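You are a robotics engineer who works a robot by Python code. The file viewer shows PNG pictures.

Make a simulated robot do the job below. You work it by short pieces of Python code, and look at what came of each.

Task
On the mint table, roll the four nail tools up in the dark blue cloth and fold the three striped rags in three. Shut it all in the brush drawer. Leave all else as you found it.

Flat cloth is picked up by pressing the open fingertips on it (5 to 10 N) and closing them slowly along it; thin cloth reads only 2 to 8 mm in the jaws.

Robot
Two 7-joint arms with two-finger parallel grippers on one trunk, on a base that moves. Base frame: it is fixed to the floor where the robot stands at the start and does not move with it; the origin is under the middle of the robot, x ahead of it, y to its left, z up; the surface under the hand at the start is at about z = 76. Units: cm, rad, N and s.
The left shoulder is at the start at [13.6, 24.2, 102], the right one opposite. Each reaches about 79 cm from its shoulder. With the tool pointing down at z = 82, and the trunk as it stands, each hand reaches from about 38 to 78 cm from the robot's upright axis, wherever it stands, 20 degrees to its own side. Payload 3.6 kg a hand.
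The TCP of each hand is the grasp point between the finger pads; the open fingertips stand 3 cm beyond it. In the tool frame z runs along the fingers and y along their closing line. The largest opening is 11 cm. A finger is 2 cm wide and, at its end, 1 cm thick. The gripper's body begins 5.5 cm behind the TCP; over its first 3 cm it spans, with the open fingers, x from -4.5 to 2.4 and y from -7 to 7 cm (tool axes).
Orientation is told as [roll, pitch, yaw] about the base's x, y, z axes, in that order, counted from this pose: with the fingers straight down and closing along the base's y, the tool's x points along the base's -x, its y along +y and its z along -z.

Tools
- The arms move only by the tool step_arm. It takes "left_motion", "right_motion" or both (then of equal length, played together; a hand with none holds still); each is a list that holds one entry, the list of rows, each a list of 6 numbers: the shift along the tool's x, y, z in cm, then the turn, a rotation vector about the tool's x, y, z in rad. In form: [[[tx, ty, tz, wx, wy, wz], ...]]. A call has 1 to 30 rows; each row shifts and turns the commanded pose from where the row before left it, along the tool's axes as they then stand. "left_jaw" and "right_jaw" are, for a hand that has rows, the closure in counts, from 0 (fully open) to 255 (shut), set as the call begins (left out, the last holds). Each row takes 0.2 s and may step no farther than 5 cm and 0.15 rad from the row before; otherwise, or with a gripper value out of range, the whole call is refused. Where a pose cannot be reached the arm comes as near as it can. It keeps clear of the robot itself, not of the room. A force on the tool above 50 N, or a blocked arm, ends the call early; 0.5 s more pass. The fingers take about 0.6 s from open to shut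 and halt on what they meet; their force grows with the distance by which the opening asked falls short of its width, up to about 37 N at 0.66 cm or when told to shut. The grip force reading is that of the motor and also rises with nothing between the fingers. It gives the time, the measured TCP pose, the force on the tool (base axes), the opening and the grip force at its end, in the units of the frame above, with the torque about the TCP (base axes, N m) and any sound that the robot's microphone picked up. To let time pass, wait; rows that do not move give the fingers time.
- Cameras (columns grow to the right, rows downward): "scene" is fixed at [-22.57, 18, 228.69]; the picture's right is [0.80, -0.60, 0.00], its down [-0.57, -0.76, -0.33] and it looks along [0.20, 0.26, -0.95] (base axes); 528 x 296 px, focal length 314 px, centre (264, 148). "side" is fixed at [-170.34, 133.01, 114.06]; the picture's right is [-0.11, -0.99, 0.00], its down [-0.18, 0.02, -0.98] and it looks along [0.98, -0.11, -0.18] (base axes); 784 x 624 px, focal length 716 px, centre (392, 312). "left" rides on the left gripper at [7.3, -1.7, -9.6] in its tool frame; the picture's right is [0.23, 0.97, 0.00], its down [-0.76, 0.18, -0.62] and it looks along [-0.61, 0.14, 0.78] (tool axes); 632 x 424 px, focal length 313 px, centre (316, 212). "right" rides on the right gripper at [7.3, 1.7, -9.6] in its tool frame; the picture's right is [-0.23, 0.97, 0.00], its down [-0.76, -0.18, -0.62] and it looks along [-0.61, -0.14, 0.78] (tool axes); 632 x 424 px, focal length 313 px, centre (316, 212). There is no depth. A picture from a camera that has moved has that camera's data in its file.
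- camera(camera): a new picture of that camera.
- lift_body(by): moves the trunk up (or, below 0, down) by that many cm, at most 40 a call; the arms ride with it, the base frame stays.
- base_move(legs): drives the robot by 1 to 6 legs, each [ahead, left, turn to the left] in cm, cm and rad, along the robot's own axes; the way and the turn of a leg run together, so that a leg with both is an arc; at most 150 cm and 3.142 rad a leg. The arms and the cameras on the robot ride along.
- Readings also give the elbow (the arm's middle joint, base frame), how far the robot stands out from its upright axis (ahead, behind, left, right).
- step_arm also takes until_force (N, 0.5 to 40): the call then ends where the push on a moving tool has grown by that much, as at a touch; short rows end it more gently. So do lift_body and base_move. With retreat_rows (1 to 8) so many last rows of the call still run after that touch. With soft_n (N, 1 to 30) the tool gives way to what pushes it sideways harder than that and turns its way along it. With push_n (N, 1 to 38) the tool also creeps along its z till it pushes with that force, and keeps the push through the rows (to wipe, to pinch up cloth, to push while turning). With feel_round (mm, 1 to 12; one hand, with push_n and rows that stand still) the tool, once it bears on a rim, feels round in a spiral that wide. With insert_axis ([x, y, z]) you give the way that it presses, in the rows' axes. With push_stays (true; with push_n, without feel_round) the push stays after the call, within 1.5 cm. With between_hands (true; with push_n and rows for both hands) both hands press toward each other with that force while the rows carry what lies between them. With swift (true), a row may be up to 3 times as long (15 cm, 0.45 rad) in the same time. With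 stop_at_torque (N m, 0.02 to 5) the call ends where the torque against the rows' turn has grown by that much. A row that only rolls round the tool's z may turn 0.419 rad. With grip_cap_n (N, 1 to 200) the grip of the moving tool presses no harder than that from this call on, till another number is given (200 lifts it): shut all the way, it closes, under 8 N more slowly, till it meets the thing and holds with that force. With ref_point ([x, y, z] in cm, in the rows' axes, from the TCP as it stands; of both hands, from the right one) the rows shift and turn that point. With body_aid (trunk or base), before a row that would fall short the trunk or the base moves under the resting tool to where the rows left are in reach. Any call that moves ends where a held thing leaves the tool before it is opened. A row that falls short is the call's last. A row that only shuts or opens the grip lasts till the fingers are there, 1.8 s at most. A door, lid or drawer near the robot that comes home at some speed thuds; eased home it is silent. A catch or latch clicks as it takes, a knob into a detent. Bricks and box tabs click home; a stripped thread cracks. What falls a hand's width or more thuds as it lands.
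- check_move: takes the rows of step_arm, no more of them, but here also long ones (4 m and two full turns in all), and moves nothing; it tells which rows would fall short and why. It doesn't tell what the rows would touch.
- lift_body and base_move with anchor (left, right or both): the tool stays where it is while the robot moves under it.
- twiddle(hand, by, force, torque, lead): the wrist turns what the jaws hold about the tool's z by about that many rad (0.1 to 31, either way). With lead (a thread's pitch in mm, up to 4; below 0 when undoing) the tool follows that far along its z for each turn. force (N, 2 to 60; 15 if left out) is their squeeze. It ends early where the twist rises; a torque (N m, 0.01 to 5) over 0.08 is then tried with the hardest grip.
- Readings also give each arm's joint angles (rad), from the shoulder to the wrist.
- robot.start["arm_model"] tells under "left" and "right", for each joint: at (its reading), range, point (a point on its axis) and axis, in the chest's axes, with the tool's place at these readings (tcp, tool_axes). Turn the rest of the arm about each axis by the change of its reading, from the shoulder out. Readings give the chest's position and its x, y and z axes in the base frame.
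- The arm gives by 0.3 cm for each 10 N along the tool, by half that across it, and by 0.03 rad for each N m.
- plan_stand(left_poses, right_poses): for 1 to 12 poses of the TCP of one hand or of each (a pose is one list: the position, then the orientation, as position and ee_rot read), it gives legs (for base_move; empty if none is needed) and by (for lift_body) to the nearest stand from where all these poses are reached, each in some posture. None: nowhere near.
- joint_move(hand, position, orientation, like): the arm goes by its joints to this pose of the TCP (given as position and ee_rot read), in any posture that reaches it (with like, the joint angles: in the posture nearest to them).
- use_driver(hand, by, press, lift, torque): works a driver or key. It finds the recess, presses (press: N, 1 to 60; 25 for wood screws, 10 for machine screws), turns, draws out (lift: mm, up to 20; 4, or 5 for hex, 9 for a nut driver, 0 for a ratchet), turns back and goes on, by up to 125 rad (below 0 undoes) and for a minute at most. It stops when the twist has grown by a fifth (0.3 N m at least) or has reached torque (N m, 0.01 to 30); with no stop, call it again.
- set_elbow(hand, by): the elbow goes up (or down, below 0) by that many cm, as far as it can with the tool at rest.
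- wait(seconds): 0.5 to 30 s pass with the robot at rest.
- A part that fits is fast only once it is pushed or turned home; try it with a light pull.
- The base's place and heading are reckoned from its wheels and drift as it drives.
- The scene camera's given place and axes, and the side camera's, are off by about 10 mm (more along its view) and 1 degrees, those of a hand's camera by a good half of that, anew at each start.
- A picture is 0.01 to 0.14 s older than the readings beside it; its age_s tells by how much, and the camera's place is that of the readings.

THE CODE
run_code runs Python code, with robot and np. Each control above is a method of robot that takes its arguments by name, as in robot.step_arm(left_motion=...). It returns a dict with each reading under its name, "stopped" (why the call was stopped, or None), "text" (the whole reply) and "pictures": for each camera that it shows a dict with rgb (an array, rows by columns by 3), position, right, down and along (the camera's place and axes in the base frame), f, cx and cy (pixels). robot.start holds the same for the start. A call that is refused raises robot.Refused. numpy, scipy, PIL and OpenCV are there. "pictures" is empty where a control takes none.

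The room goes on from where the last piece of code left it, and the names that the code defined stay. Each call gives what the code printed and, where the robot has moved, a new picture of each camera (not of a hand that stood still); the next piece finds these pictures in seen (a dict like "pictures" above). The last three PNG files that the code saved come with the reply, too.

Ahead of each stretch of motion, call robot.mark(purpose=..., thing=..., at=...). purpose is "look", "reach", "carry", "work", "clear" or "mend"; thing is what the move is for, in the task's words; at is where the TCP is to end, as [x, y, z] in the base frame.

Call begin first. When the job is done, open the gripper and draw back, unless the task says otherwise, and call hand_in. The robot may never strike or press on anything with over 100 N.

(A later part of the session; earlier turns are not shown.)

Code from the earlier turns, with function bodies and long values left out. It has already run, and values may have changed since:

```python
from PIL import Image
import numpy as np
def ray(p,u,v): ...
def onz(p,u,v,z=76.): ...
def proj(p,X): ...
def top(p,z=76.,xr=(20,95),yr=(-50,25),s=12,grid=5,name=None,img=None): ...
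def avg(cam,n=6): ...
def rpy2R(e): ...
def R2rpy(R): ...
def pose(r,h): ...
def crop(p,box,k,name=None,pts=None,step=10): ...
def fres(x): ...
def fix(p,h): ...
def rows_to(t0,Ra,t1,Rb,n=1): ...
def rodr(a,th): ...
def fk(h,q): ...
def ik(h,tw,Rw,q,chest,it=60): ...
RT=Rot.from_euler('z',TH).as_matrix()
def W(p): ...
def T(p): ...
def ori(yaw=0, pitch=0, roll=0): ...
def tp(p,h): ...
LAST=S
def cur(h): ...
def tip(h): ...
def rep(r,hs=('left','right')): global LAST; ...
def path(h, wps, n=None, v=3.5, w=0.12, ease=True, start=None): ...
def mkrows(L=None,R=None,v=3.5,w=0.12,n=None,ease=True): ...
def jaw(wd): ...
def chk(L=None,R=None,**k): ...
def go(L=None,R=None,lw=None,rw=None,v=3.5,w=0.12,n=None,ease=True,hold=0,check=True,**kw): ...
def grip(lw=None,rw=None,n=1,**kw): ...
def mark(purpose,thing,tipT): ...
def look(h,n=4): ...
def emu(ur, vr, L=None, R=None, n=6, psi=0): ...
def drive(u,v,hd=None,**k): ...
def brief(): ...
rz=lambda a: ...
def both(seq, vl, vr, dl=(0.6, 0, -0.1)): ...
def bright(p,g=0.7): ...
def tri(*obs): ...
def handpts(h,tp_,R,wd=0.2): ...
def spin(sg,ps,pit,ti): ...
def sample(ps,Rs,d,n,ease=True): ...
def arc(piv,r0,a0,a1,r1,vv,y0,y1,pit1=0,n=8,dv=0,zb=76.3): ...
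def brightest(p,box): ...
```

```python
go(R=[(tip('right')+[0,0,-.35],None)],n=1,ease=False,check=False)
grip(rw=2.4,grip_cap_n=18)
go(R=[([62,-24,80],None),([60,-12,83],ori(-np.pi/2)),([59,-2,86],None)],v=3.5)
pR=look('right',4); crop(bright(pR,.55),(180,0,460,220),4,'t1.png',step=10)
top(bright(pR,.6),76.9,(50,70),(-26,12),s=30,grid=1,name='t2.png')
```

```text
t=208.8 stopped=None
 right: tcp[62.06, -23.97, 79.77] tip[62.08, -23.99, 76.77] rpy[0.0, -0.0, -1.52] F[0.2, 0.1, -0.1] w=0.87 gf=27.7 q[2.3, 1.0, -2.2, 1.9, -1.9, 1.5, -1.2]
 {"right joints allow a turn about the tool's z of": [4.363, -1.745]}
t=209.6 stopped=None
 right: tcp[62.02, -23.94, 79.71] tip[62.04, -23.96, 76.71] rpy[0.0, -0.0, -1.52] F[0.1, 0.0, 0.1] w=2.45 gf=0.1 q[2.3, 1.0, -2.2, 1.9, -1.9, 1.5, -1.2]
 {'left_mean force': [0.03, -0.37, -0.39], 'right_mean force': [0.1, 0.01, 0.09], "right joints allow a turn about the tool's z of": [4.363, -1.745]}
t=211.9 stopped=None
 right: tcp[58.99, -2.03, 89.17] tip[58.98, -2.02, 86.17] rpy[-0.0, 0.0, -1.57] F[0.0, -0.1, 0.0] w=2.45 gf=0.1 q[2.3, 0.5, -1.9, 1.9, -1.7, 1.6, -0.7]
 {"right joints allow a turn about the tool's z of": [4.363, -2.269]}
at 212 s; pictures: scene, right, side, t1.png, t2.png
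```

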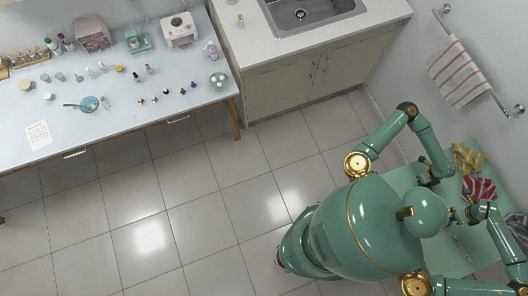

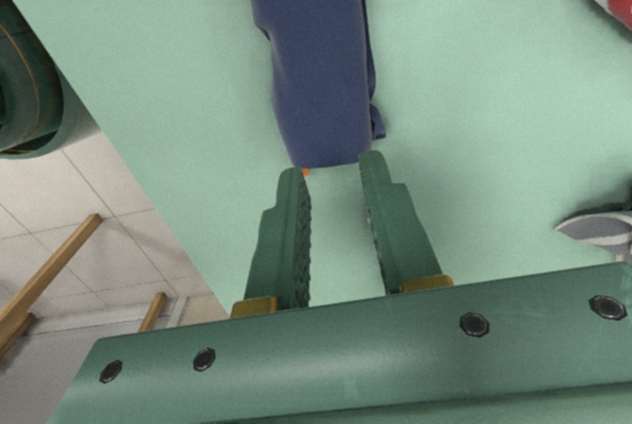

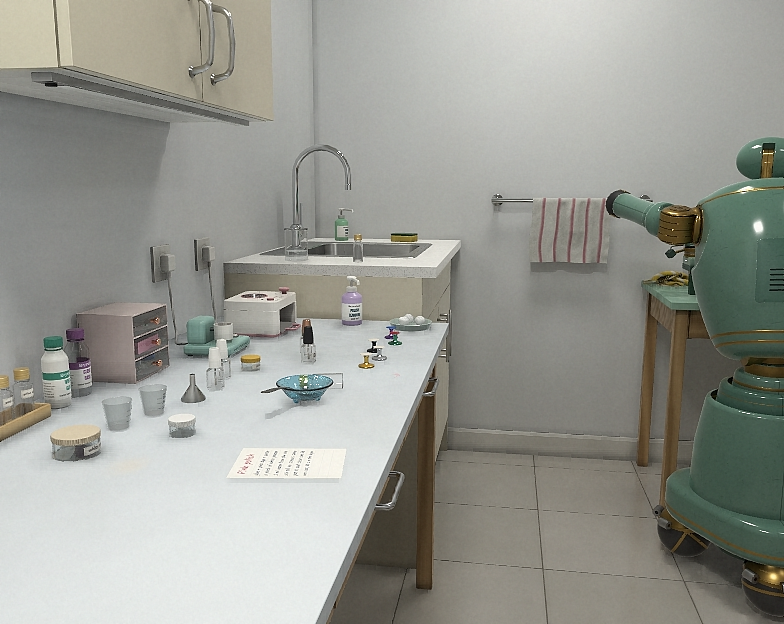

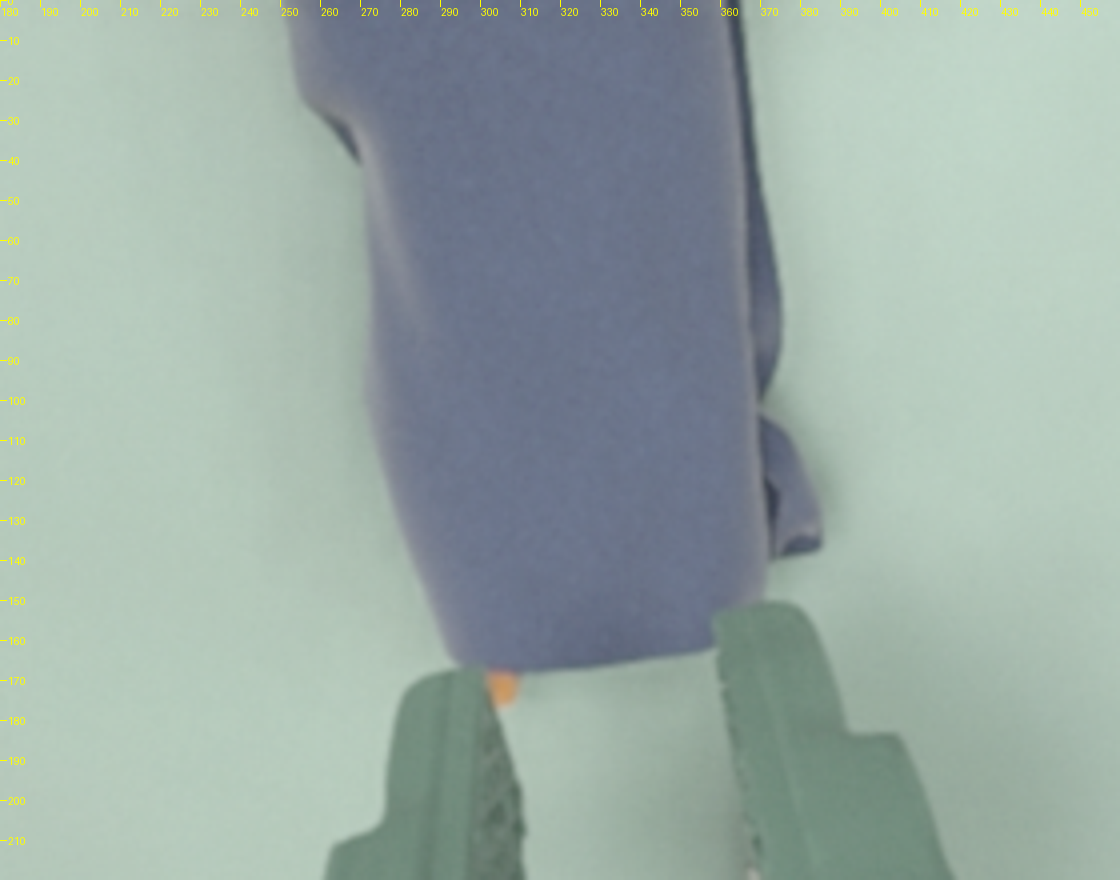

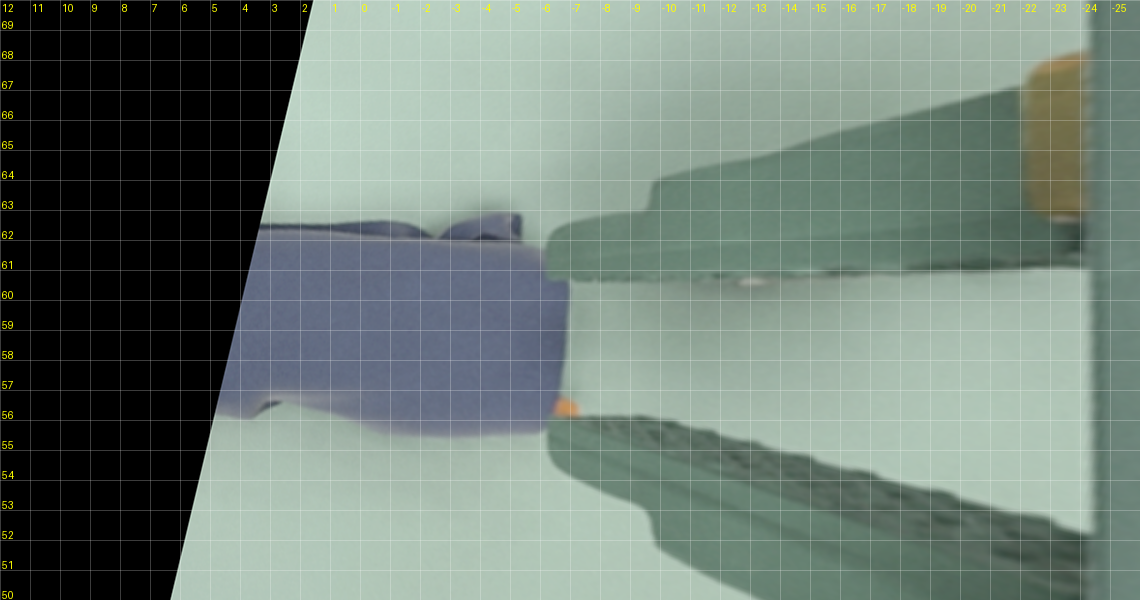

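```python
mark('mend','dark blue cloth, opening the roll',[63,16,76.3])
grip(lw=3.2)
go(L=[([59.7,18.2,79],None),([63.5,17,84],ori(-1.0))],R=[([61,-3,84],ori(-1.9)),([63,-4.5,82],ori(-2.356))],rw=3,v=2.5)
pR=look('right',4); pL=look('left',4)
crop(bright(pR,.55),(200,0,460,220),4,'t1.png',step=10); crop(bright(pL,.8),(100,20,380,280),4,'t3.png',step=10)
a=top(bright(pR,.6),76.6,(52,72),(-12,26),s=28,grid=1);b=top(pL,76.6,(52,72),(-12,26),s=28,grid=1)
def vstack(ims,name):
    im=Image.new('RGB',(max(i.width for i in ims),sum(i.height for i in ims)));y=0
    for i in ims: im.paste(i,(0,y)); y+=i.height
    im.save(name)
vstack([a,b],'t2.png')
```

```text
t=212.6 stopped=None
 left: tcp[59.67, 17.18, 79.46] tip[59.66, 17.1, 76.46] rpy[-0.0, -0.02, -1.57] F[0.2, -0.0, -0.1] w=3.16 gf=0.0 q[2.1, 0.5, -2.0, 1.9, 2.1, -1.4, 0.2]
 {'left_mean force': [0.07, -0.15, -0.17], 'right_mean force': [0.07, 0.01, -0.03], "left joints allow a turn about the tool's z of": [3.491, -3.142]}
t=215.1 stopped=None
 left: tcp[63.44, 17.0, 87.0] tip[63.45, 17.0, 84.0] rpy[0.0, -0.0, -1.0] F[0.2, 0.1, 0.0] w=3.16 gf=0.1 q[2.3, 0.4, -2.0, 1.8, 2.4, -1.5, 0.7]
 right: tcp[63.05, -4.52, 84.85] tip[63.03, -4.52, 81.85] rpy[-0.0, -0.01, -2.36] F[0.6, -0.3, -0.2] w=3.07 gf=0.1 q[2.2, 0.5, -1.9, 1.8, -1.8, 1.6, -0.0]
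 {"left joints allow a turn about the tool's z of": [4.538, -2.793], "right joints allow a turn about the tool's z of": [3.491, -2.967]}
at 215 s; pictures: scene, right, left, side, t1.png, t3.png, t2.png
```

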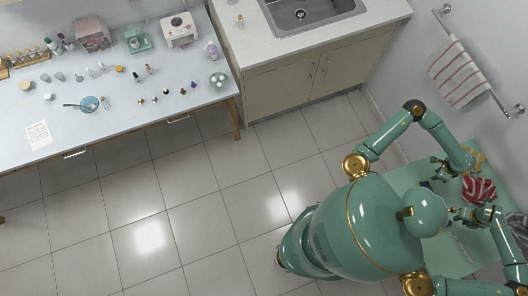

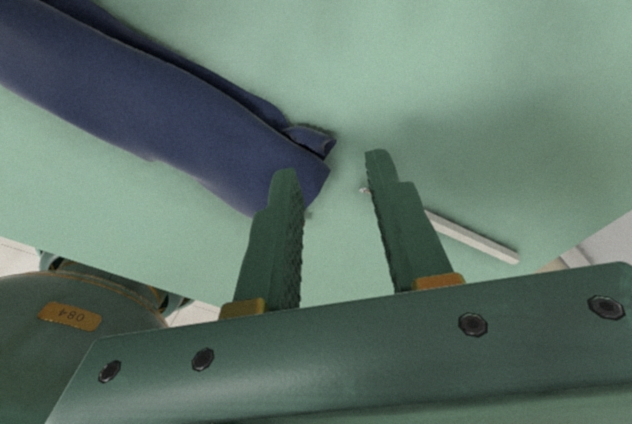

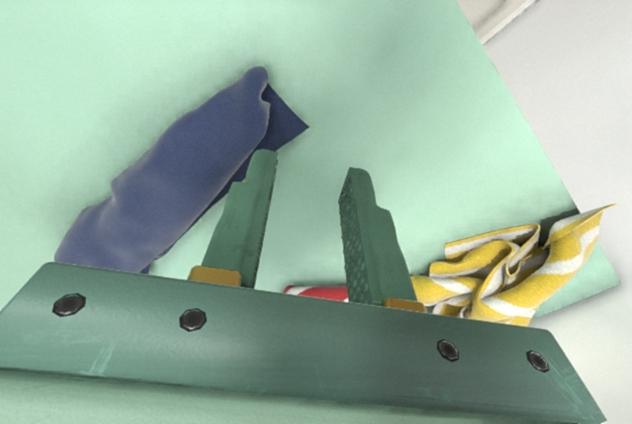

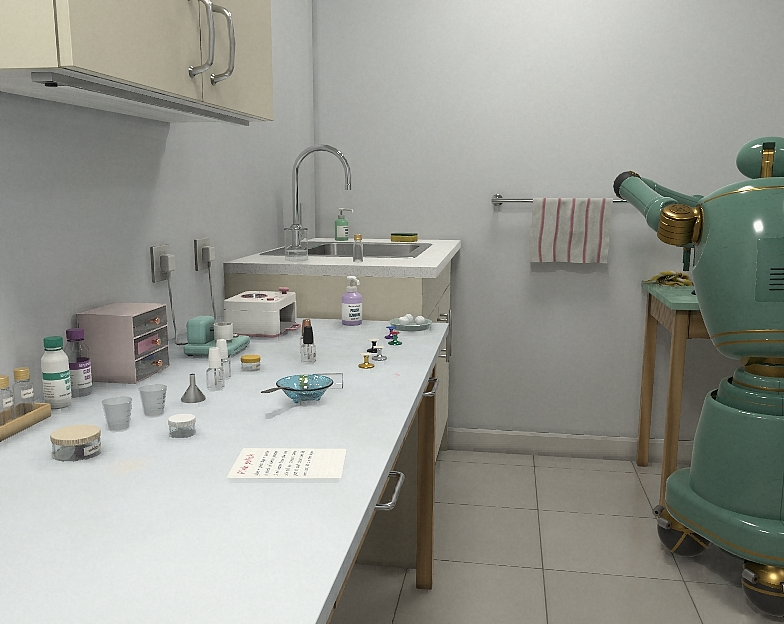

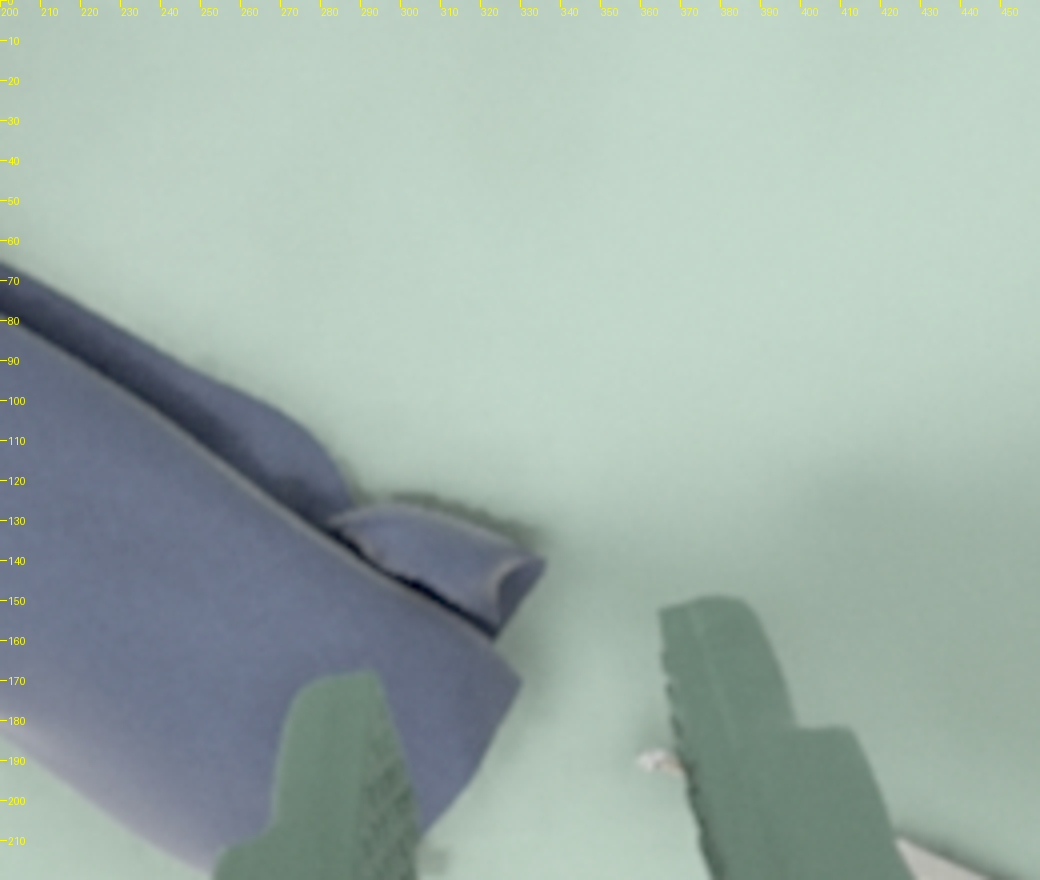

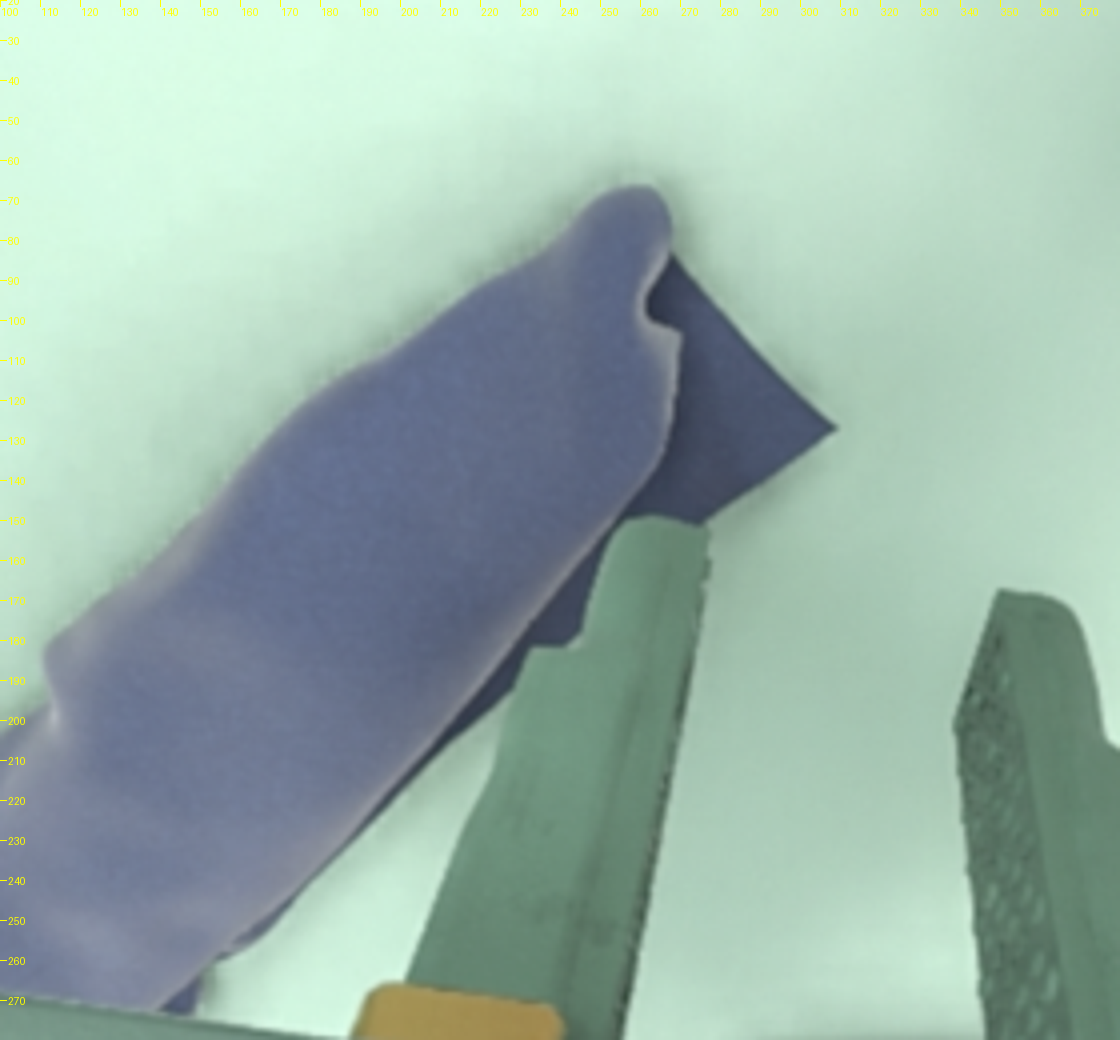

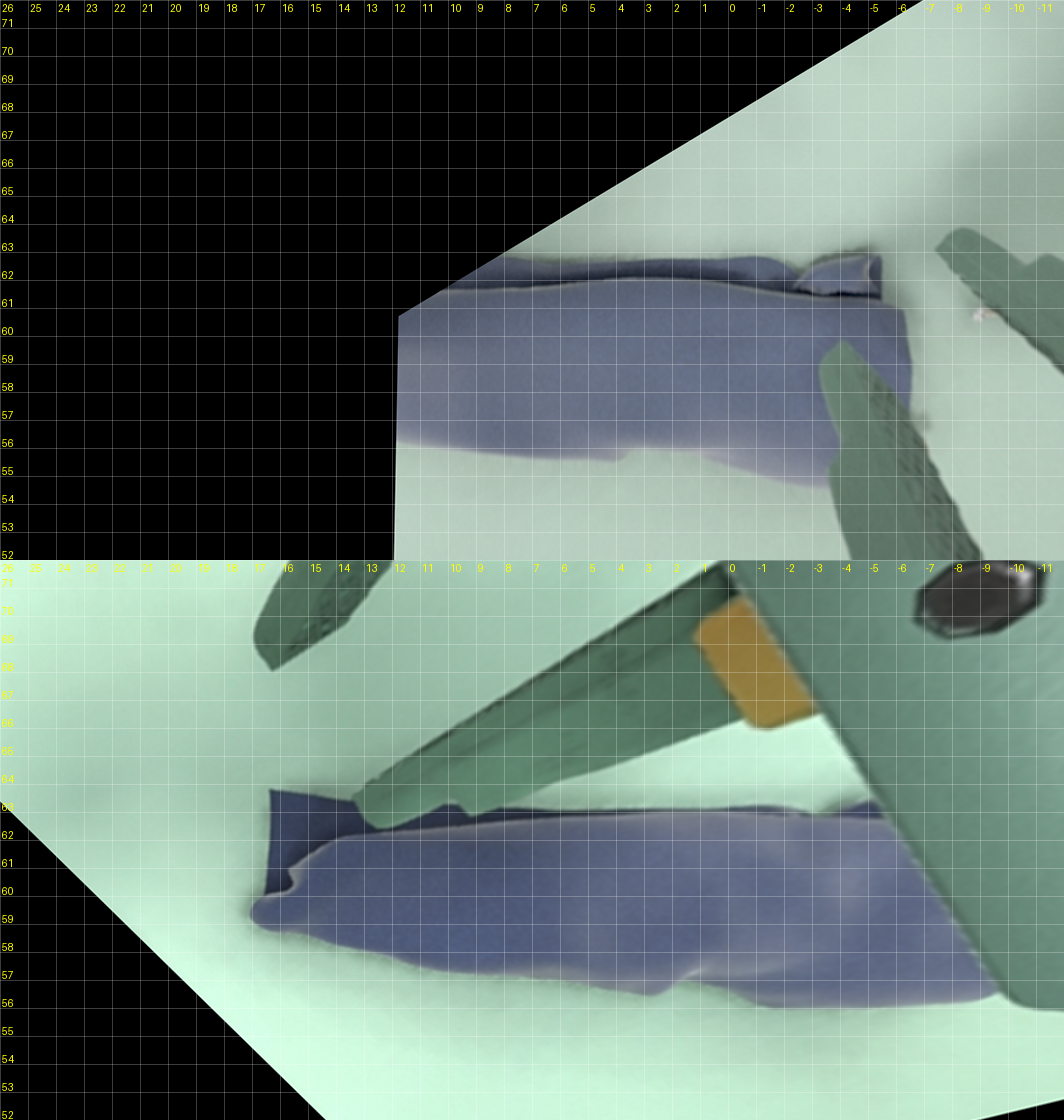

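```python
go(L=[([63.1,15,80],ori(-.3)),([63.0,14.5,76.7],ori(0))],R=[([62.9,-4.1,79.5],ori(-2.95)),([62.7,-4.0,76.7],ori(-np.pi))],lw=2.8,rw=3.4,v=1.5,w=.13)
grip(lw=2.8,rw=3.4,n=3,push_n=7)
go(L=[(tip('left')+[0,-.7,0],None)],R=[(tip('right')+[0,.7,0],None)],n=8,ease=False,hold=3,lw=0,rw=0,push_n=7,check=False,grip_cap_n=18)
```

```text
t=217.4 stopped=None
 left: tcp[62.99, 14.53, 79.66] tip[62.99, 14.53, 76.66] rpy[0.0, 0.0, 0.01] F[0.3, -0.2, -0.2] w=2.76 gf=0.0 q[2.3, 0.3, -2.2, 1.7, 2.3, -1.2, 1.6]
 right: tcp[62.72, -3.92, 79.79] tip[62.72, -3.92, 76.79] rpy[0.0, 0.0, -3.14] F[0.2, -0.3, 0.6] w=3.35 gf=0.0 q[2.1, 0.5, -1.9, 1.8, -1.9, 1.5, 0.8]
 {"left joints allow a turn about the tool's z of": [5.411, -1.745], "right joints allow a turn about the tool's z of": [2.618, -3.84]}
t=218.4 stopped=None
 left: tcp[63.04, 14.54, 79.41] tip[63.04, 14.53, 76.41] rpy[-0.0, -0.0, 0.01] F[0.5, 0.9, 8.3] w=2.76 gf=0.1 q[2.3, 0.3, -2.2, 1.7, 2.3, -1.2, 1.6]
 right: tcp[62.68, -3.97, 79.47] tip[62.69, -3.96, 76.47] rpy[-0.0, 0.0, -3.14] F[1.0, 0.5, 5.0] w=3.35 gf=0.7 q[2.1, 0.5, -1.9, 1.8, -1.9, 1.5, 0.8]
 {'left_mean force': [0.16, 0.15, 2.39], 'right_mean force': [0.37, 0.07, 1.45], "left joints allow a turn about the tool's z of": [5.411, -1.745], "right joints allow a turn about the tool's z of": [2.618, -3.84]}
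t=222.5 stopped=None
 left: tcp[63.0, 13.8, 79.41] tip[63.01, 13.81, 76.41] rpy[0.0, -0.0, 0.0] F[0.2, 1.0, 7.6] w=0.19 gf=19.4 q[2.3, 0.2, -2.2, 1.7, 2.3, -1.2, 1.6]
 right: tcp[62.62, -3.32, 79.43] tip[62.63, -3.3, 76.43] rpy[-0.0, 0.0, -3.14] F[-0.0, -1.4, 7.6] w=0.25 gf=17.2 q[2.1, 0.5, -1.9, 1.8, -1.9, 1.5, 0.8]
 {'left_mean force': [0.42, 1.25, 6.38], 'right_mean force': [-0.37, -1.41, 7.03], "left joints allow a turn about the tool's z of": [5.411, -1.745], "right joints allow a turn about the tool's z of": [2.618, -3.84]}
at 223 s; pictures: scene, right, left, side
```

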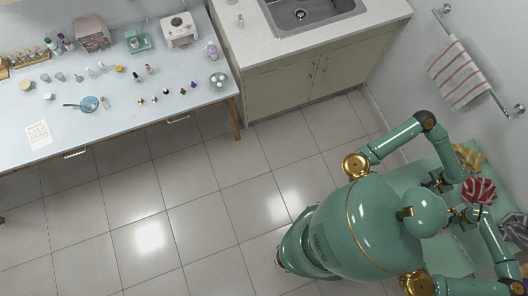

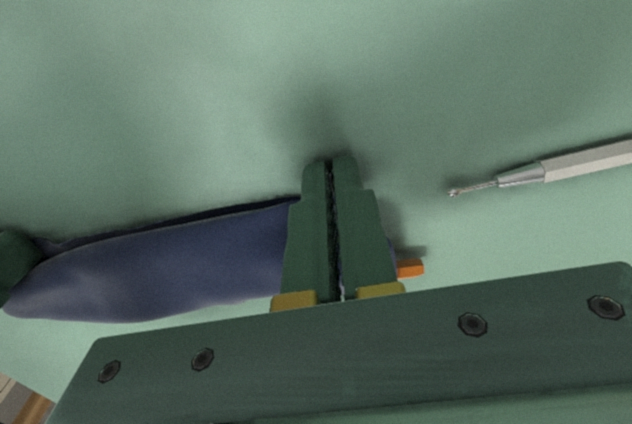

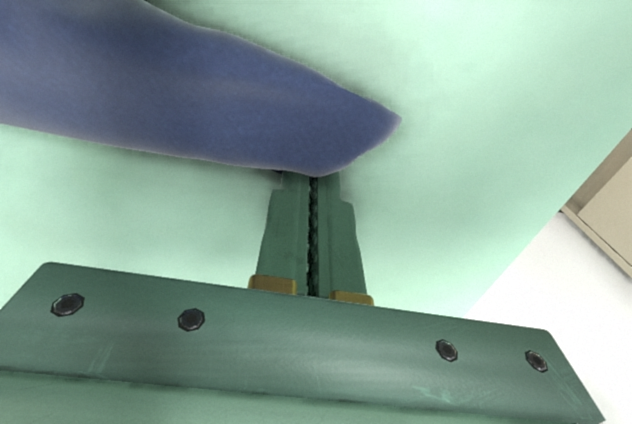

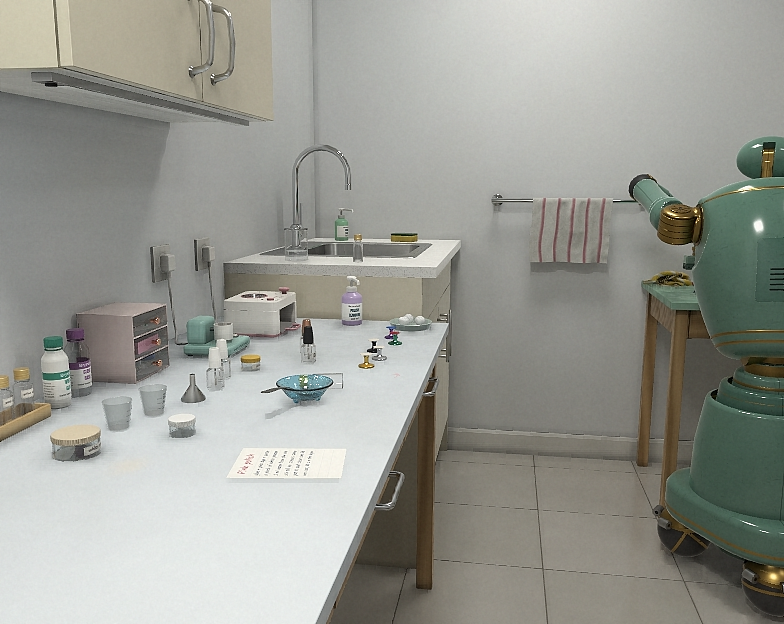

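```python
go(L=[([64,14,79],None),([63,14.2,84],ori(0,-.15)),([59,14.3,88],ori(0,-.3))],R=[([63.6,-3.4,79],None),([62.6,-3.6,84],ori(-np.pi,-.15)),([58.6,-3.7,88],ori(-np.pi,-.3))],v=1.5)
pR=look('right',1); pL=look('left',1)
Image.fromarray(bright(pR,.6)['rgb']).resize((1264,848),Image.BICUBIC).save('t1.png')
```

```text
t=228.9 stopped=None
 left: tcp[58.11, 14.38, 90.51] tip[58.99, 14.38, 87.64] rpy[0.0, -0.3, -0.0] F[0.4, -0.6, -0.4] w=0.19 gf=19.0 q[2.6, 0.3, -2.1, 2.1, 2.1, -1.3, 2.0]
 right: tcp[57.79, -3.62, 90.56] tip[58.68, -3.62, 87.7] rpy[0.0, 0.3, -3.14] F[0.5, 0.4, 0.0] w=0.25 gf=16.5 q[2.4, 0.6, -1.8, 2.2, -2.1, 1.7, 1.1]
 {"left joints allow a turn about the tool's z of": [5.76, -1.396], "right joints allow a turn about the tool's z of": [2.443, -4.189]}
at 229 s; pictures: scene, right, left, side, t1.png
```

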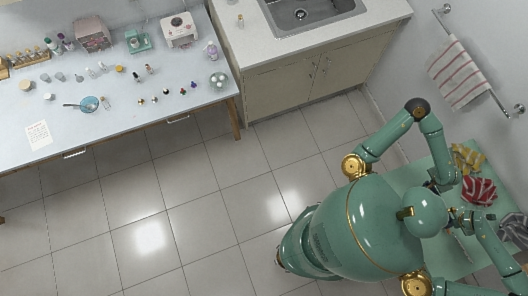

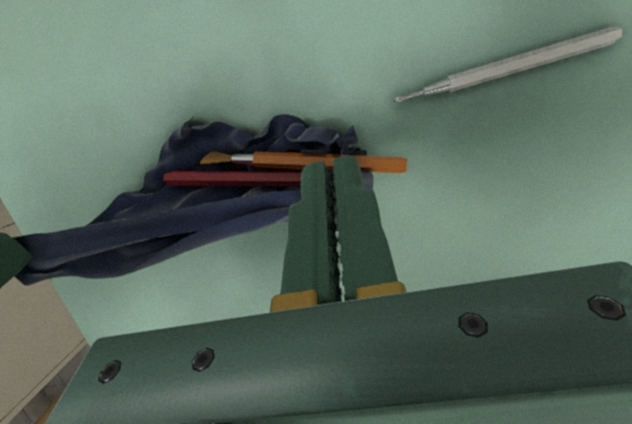

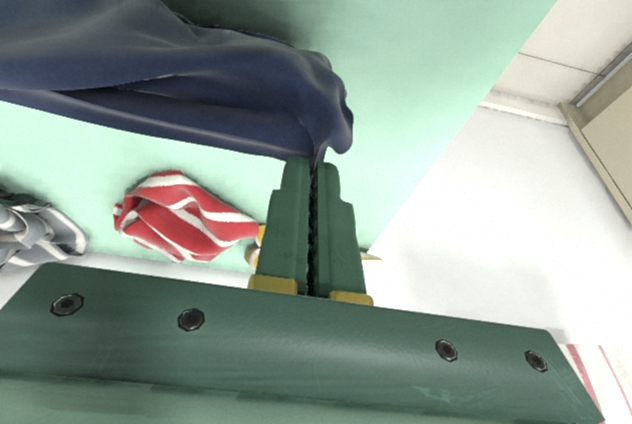

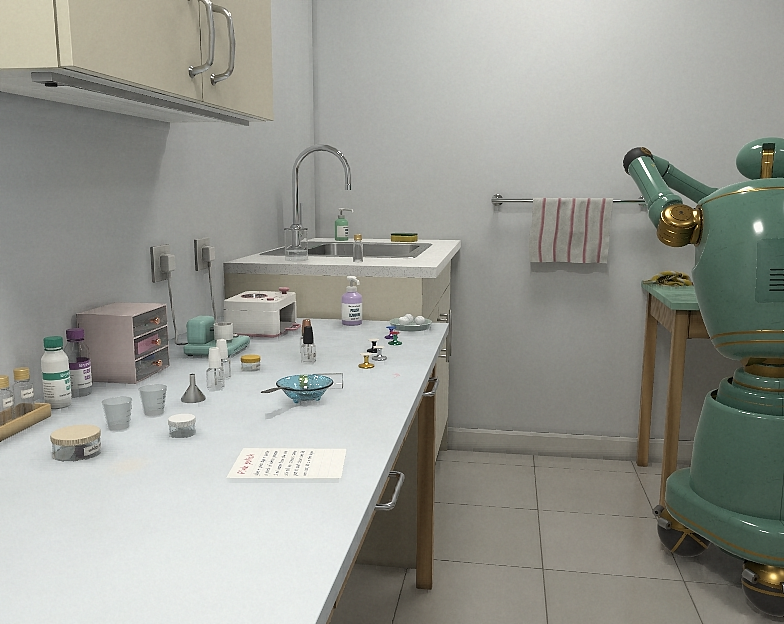

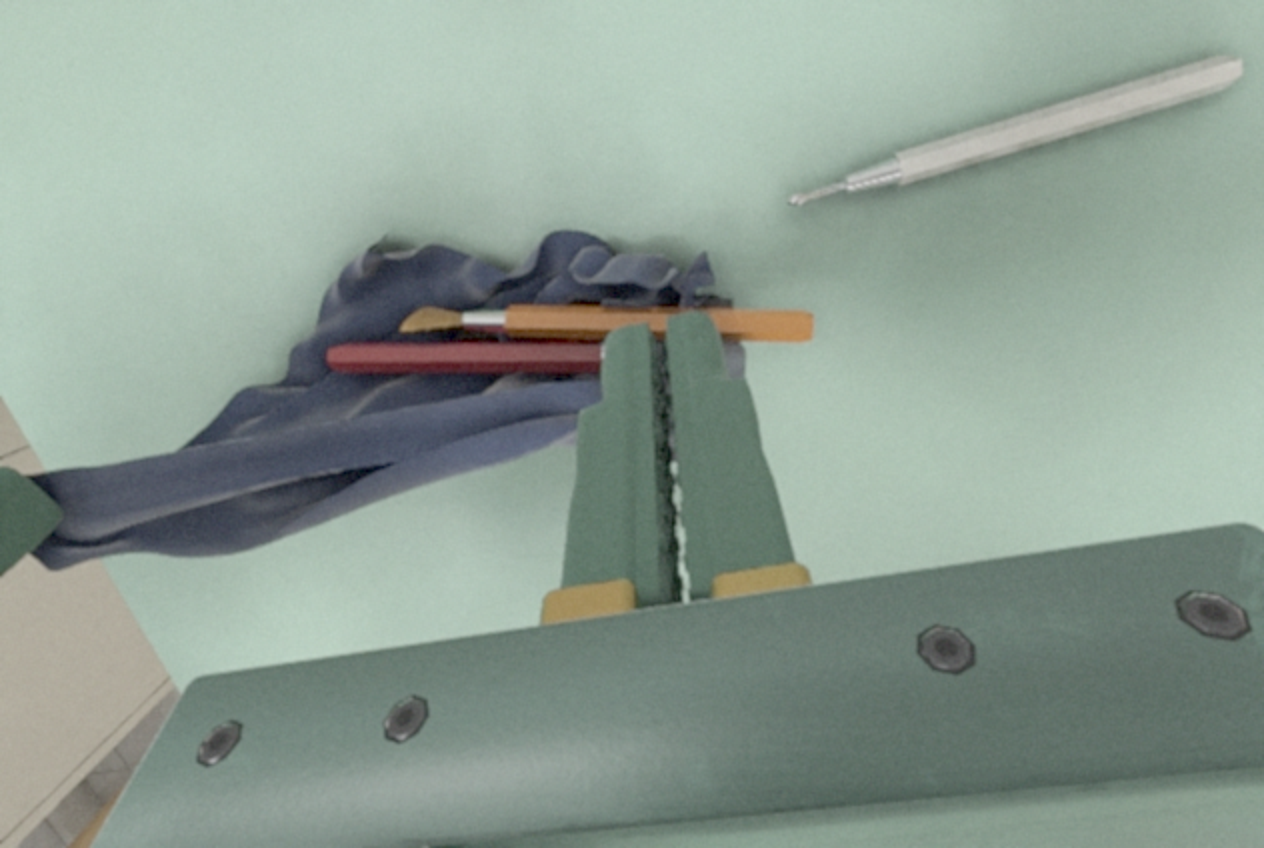

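```python
tl,tr=tip('left'),tip('right')
Ls=[([56,6,86],ori(0,-.25)),([53.5,-.5,86],ori(0,-.25)),([54,-1,92],ori(0,-.45))]
Rs=[([55.7,-12,86],ori(-np.pi,-.25)),([53.2,-18.7,86],ori(-np.pi,-.25)),([53.7,-19.2,92],ori(-np.pi,-.45))]
print(chk(L=Ls,R=Rs,v=1.5))
go(L=Ls,R=Rs,v=1.5)
pR=look('right',1); pL=look('left',1)
Image.fromarray(bright(pR,.6)['rgb']).resize((1264,848),Image.BICUBIC).save('t1.png')
```

```text
16 rows: right hand would fall short: row 13, 14 (row 13: joint 4 at its end (1 is at the shoulder); short by 1.2 cm and 0.052 rad; the last pose is in reach with the trunk moved by -10.0 cm; with body_aid the robot looks for a place from which the rows are in reach)
Traceback (most recent call last):
  File "code62", line 6, in <module>
    go(L=Ls,R=Rs,v=1.5)
    ~~^^^^^^^^^^^^^^^^^
  File "code6", line 64, in go
    if 'short' in tx: raise RuntimeError(tx)
                      ^^^^^^^^^^^^^^^^^^^^^^
RuntimeError: right hand would fall short: row 13, 14 (row 13: joint 4 at its end (1 is at the shoulder); short by 1.2 cm and 0.052 rad; the last pose is in reach with the trunk moved by -10.0 cm; with body_aid the robot looks for a place from which the rows are in reach)
at 229 s; pictures: scene, side
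```

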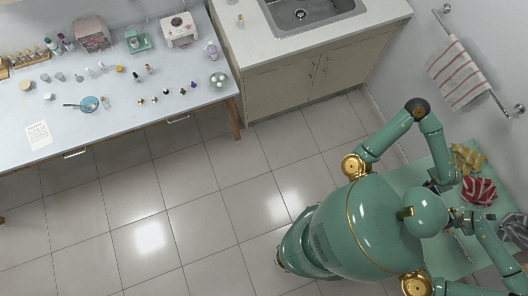

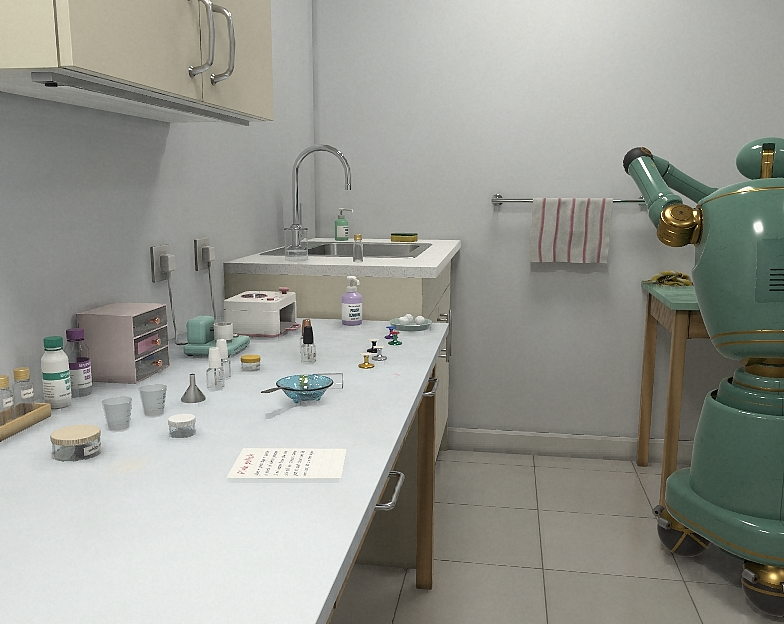

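```python
Ls=[([56,6,86],ori(0,-.2,-.2)),([53.5,-.5,86],ori(0,-.15,-.35)),([54,-1,93],ori(0,-.15,-.55))]
Rs=[([55.7,-12,86],ori(-np.pi,-.2,.2)),([53.2,-18.9,86],ori(-np.pi,-.15,.35)),([53.7,-19.6,93],ori(-np.pi,-.15,.55))]
go(L=Ls,R=Rs,v=1.5)
pR=look('right',1); pL=look('left',1)
Image.fromarray(bright(pR,.6)['rgb']).resize((1264,848),Image.BICUBIC).save('t1.png')
```

```text
t=233.1 stopped=None
 left: tcp[53.64, 0.52, 95.61] tip[54.08, -1.04, 93.08] rpy[-0.56, -0.13, 0.08] F[0.7, -0.4, -0.1] w=0.19 gf=19.4 q[2.5, 0.3, -1.8, 2.1, 2.0, -0.9, 2.0]
 right: tcp[53.16, -21.15, 95.6] tip[53.6, -19.6, 93.07] rpy[-0.55, 0.13, 3.06] F[0.6, 1.1, 0.0] w=0.22 gf=16.5 q[2.3, 1.5, -1.7, 2.2, -1.5, 1.6, 0.3]
 {"left joints allow a turn about the tool's z of": [5.411, -1.745], "right joints allow a turn about the tool's z of": [2.618, -3.316]}
at 234 s; pictures: scene, right, left, side, t1.png
```

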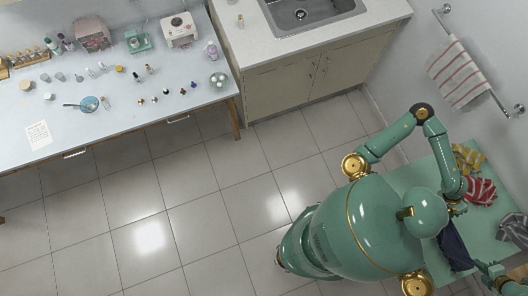

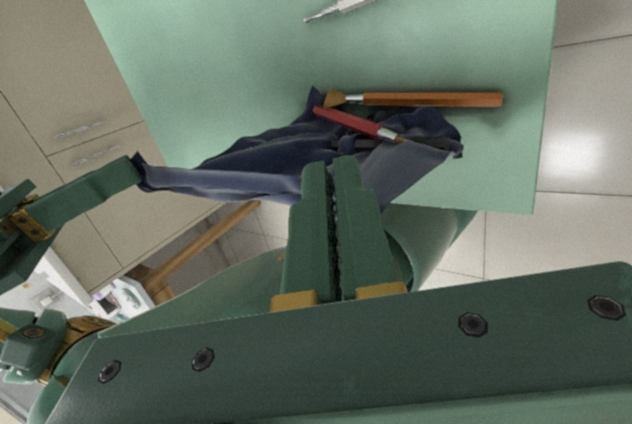

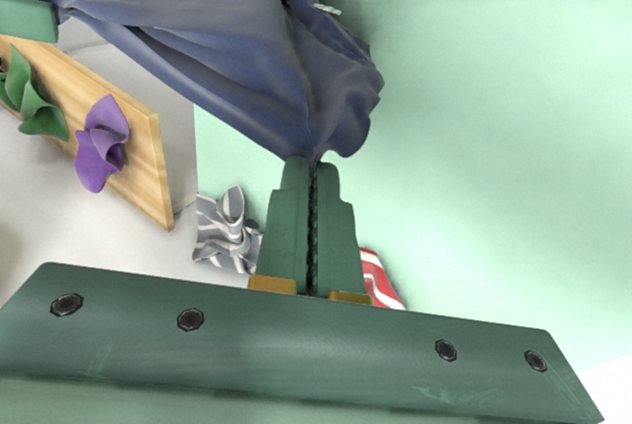

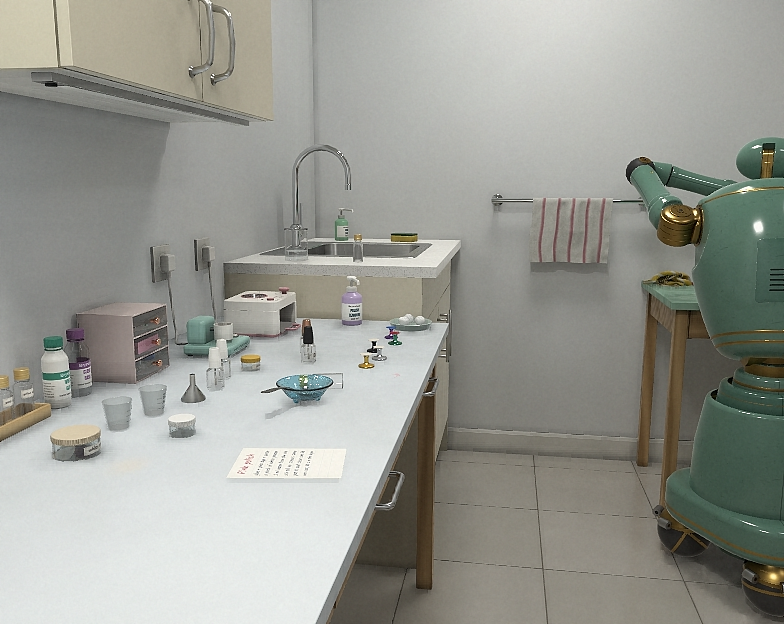

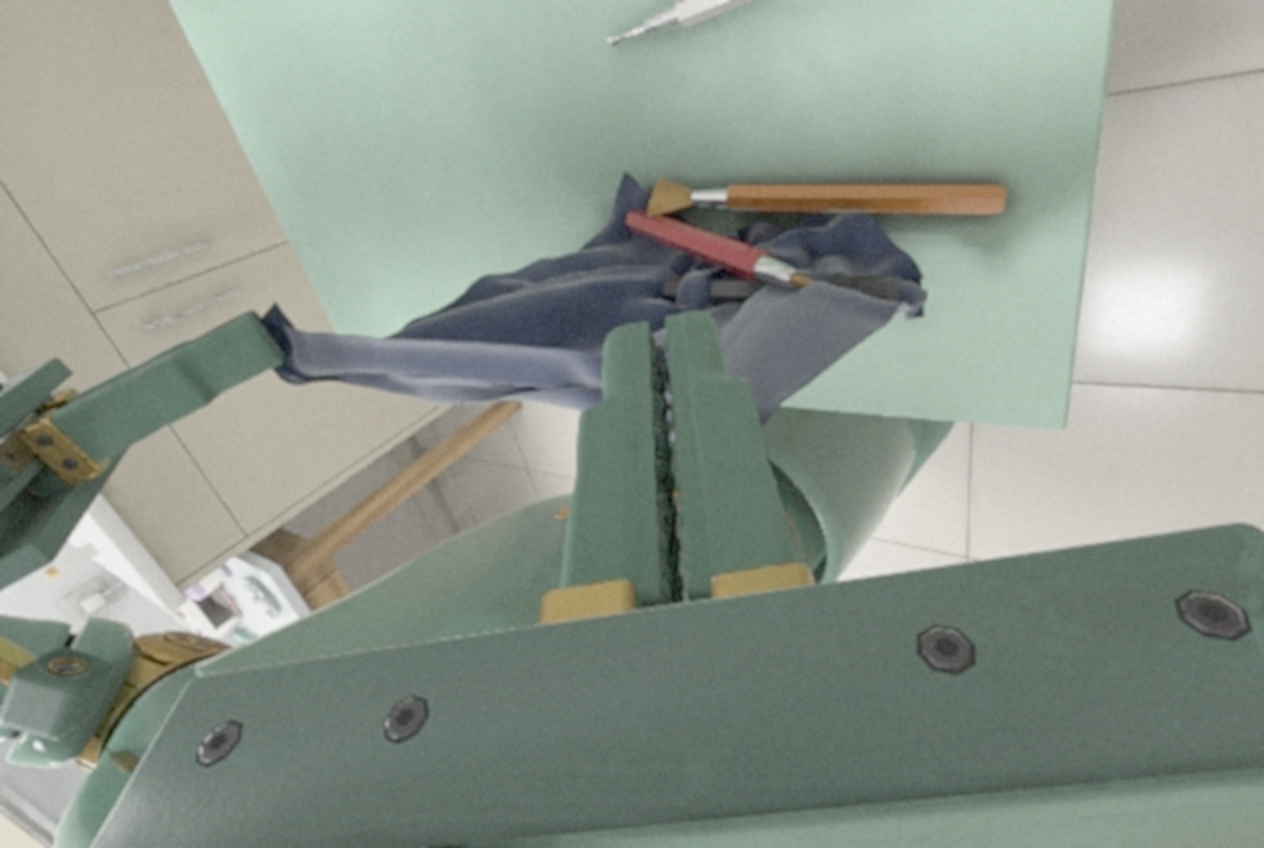

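```python
pR=look('right',6); crop(bright(pR,.5),(290,70,490,190),6,'t1.png',step=10)
top(bright(pR,.55),77,(42,68),(-28,4),s=32,grid=1,name='t2.png'); print(pR['position'])
crop(avg('scene',6),(410,195,510,295),9,'t3.png')
```

```text
[ 59.46152351 -27.50951638 103.74249616]
at 234 s; pictures: t1.png, t2.png, t3.png
```

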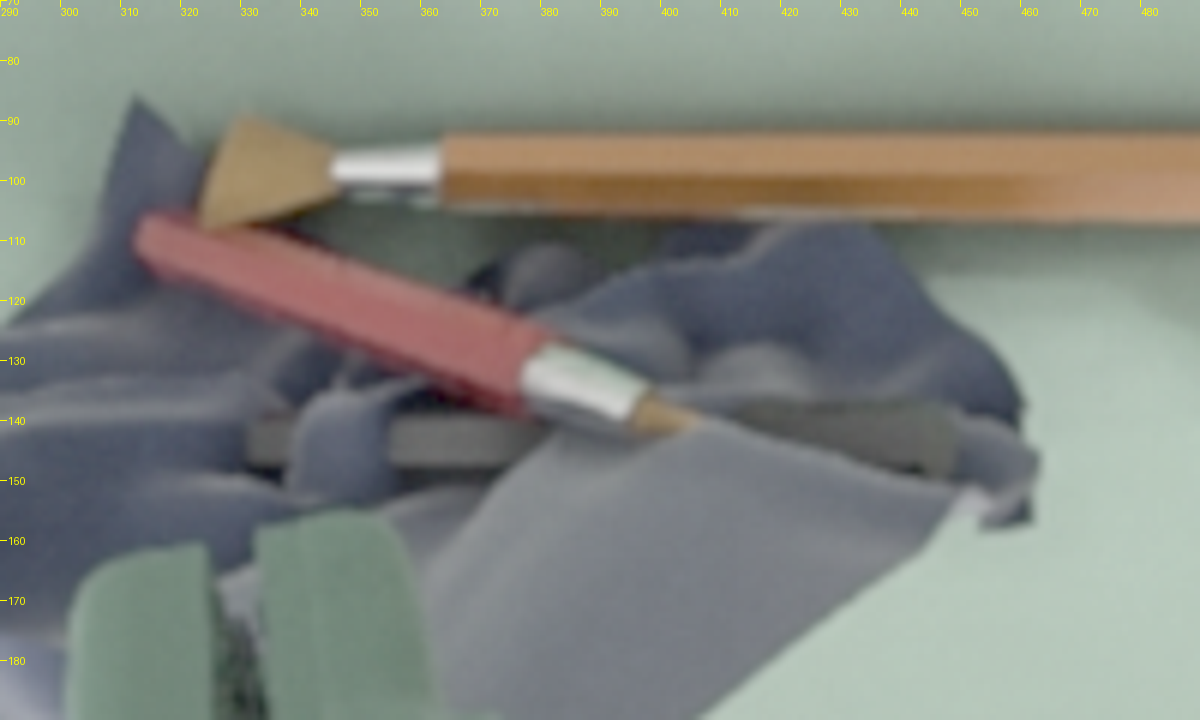

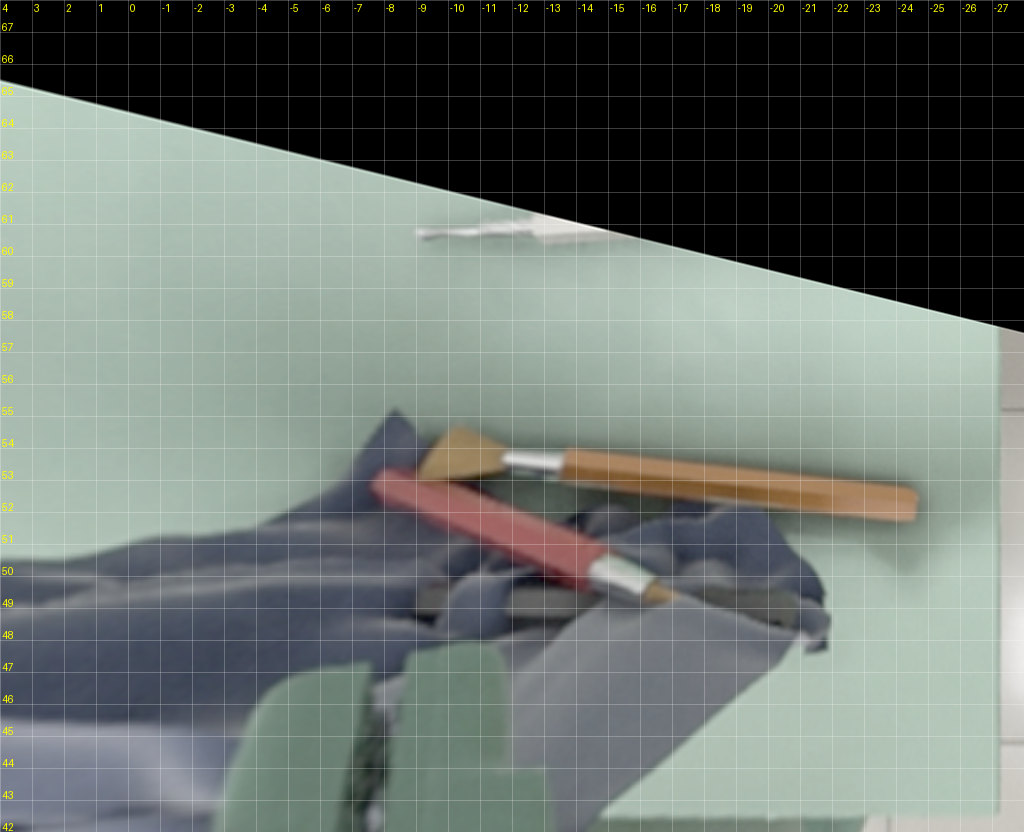

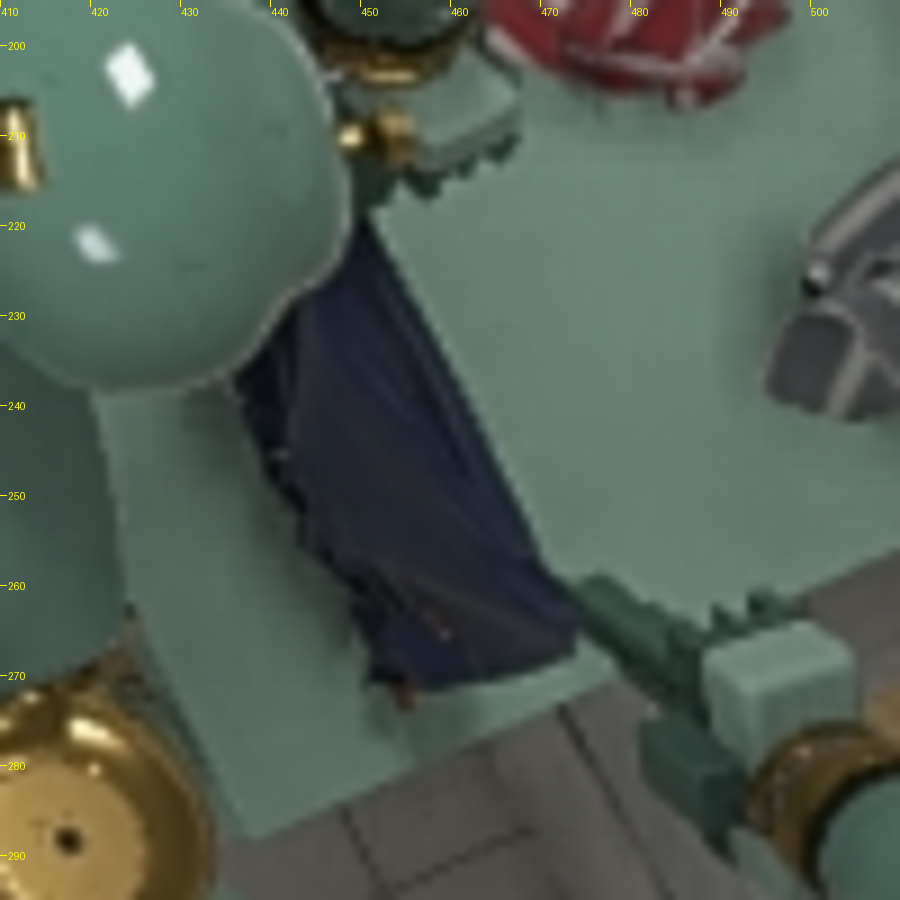

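```python
Ls=[([53,-1,88],ori(0,-.1,-.45)),([50,-1,84],ori(0,0,-.35)),([46.5,-1,80],ori(0,.05,-.3))]
Rs=[([52.7,-19.4,88],ori(-np.pi,-.1,.45)),([49.7,-19.3,84],ori(-np.pi,0,.35)),([46.2,-19.2,80],ori(-np.pi,.05,.3))]
go(L=Ls,R=Rs,v=1.5)
grip(rw=2.6)
go(R=[(tip('right')+[.5,-1,3],None),([51,-20,85],ori(-2.6,0,.15)),([53,-19,86],ori(-1.8))],v=2.5)
pR=look('right',4); crop(bright(pR,.5),(180,0,460,220),4,'t1.png',step=10)
top(bright(pR,.55),77,(42,68),(-28,4),s=32,grid=1,name='t2.png')
```

```text
t=236.6 stopped=None
 left: tcp[46.62, -0.14, 82.76] tip[46.49, -1.05, 79.9] rpy[-0.31, 0.04, -0.01] F[0.5, -0.3, -0.1] w=0.19 gf=19.4 q[2.3, 0.1, -2.0, 2.1, 2.0, -0.9, 2.2]
 right: tcp[46.42, -19.99, 82.79] tip[46.27, -19.09, 79.93] rpy[-0.31, -0.05, -3.12] F[0.5, 0.5, 0.1] w=0.22 gf=16.8 q[2.1, 1.5, -1.8, 2.5, -1.8, 1.6, 0.4]
 {"left joints allow a turn about the tool's z of": [5.585, -1.745], "right joints allow a turn about the tool's z of": [2.443, -3.316]}
t=237.2 stopped=None
 right: tcp[46.35, -20.09, 82.79] tip[46.21, -19.19, 79.93] rpy[-0.3, -0.04, -3.12] F[0.3, 0.5, -0.2] w=2.64 gf=0.2 q[2.1, 1.5, -1.8, 2.5, -1.8, 1.6, 0.4]
 {'left_mean force': [0.57, -0.22, 0.04], 'right_mean force': [0.41, 0.23, 0.1], "right joints allow a turn about the tool's z of": [2.443, -3.316]}
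t=240.5 stopped=None
 right: tcp[53.07, -18.92, 88.96] tip[53.05, -18.92, 85.96] rpy[-0.01, -0.0, -1.8] F[0.0, 0.2, 0.0] w=2.64 gf=0.1 q[2.3, 1.1, -1.8, 2.3, -2.0, 1.9, -0.8]
 {"right joints allow a turn about the tool's z of": [4.363, -2.094]}
at 240 s; pictures: scene, right, left, side, t1.png, t2.png
```

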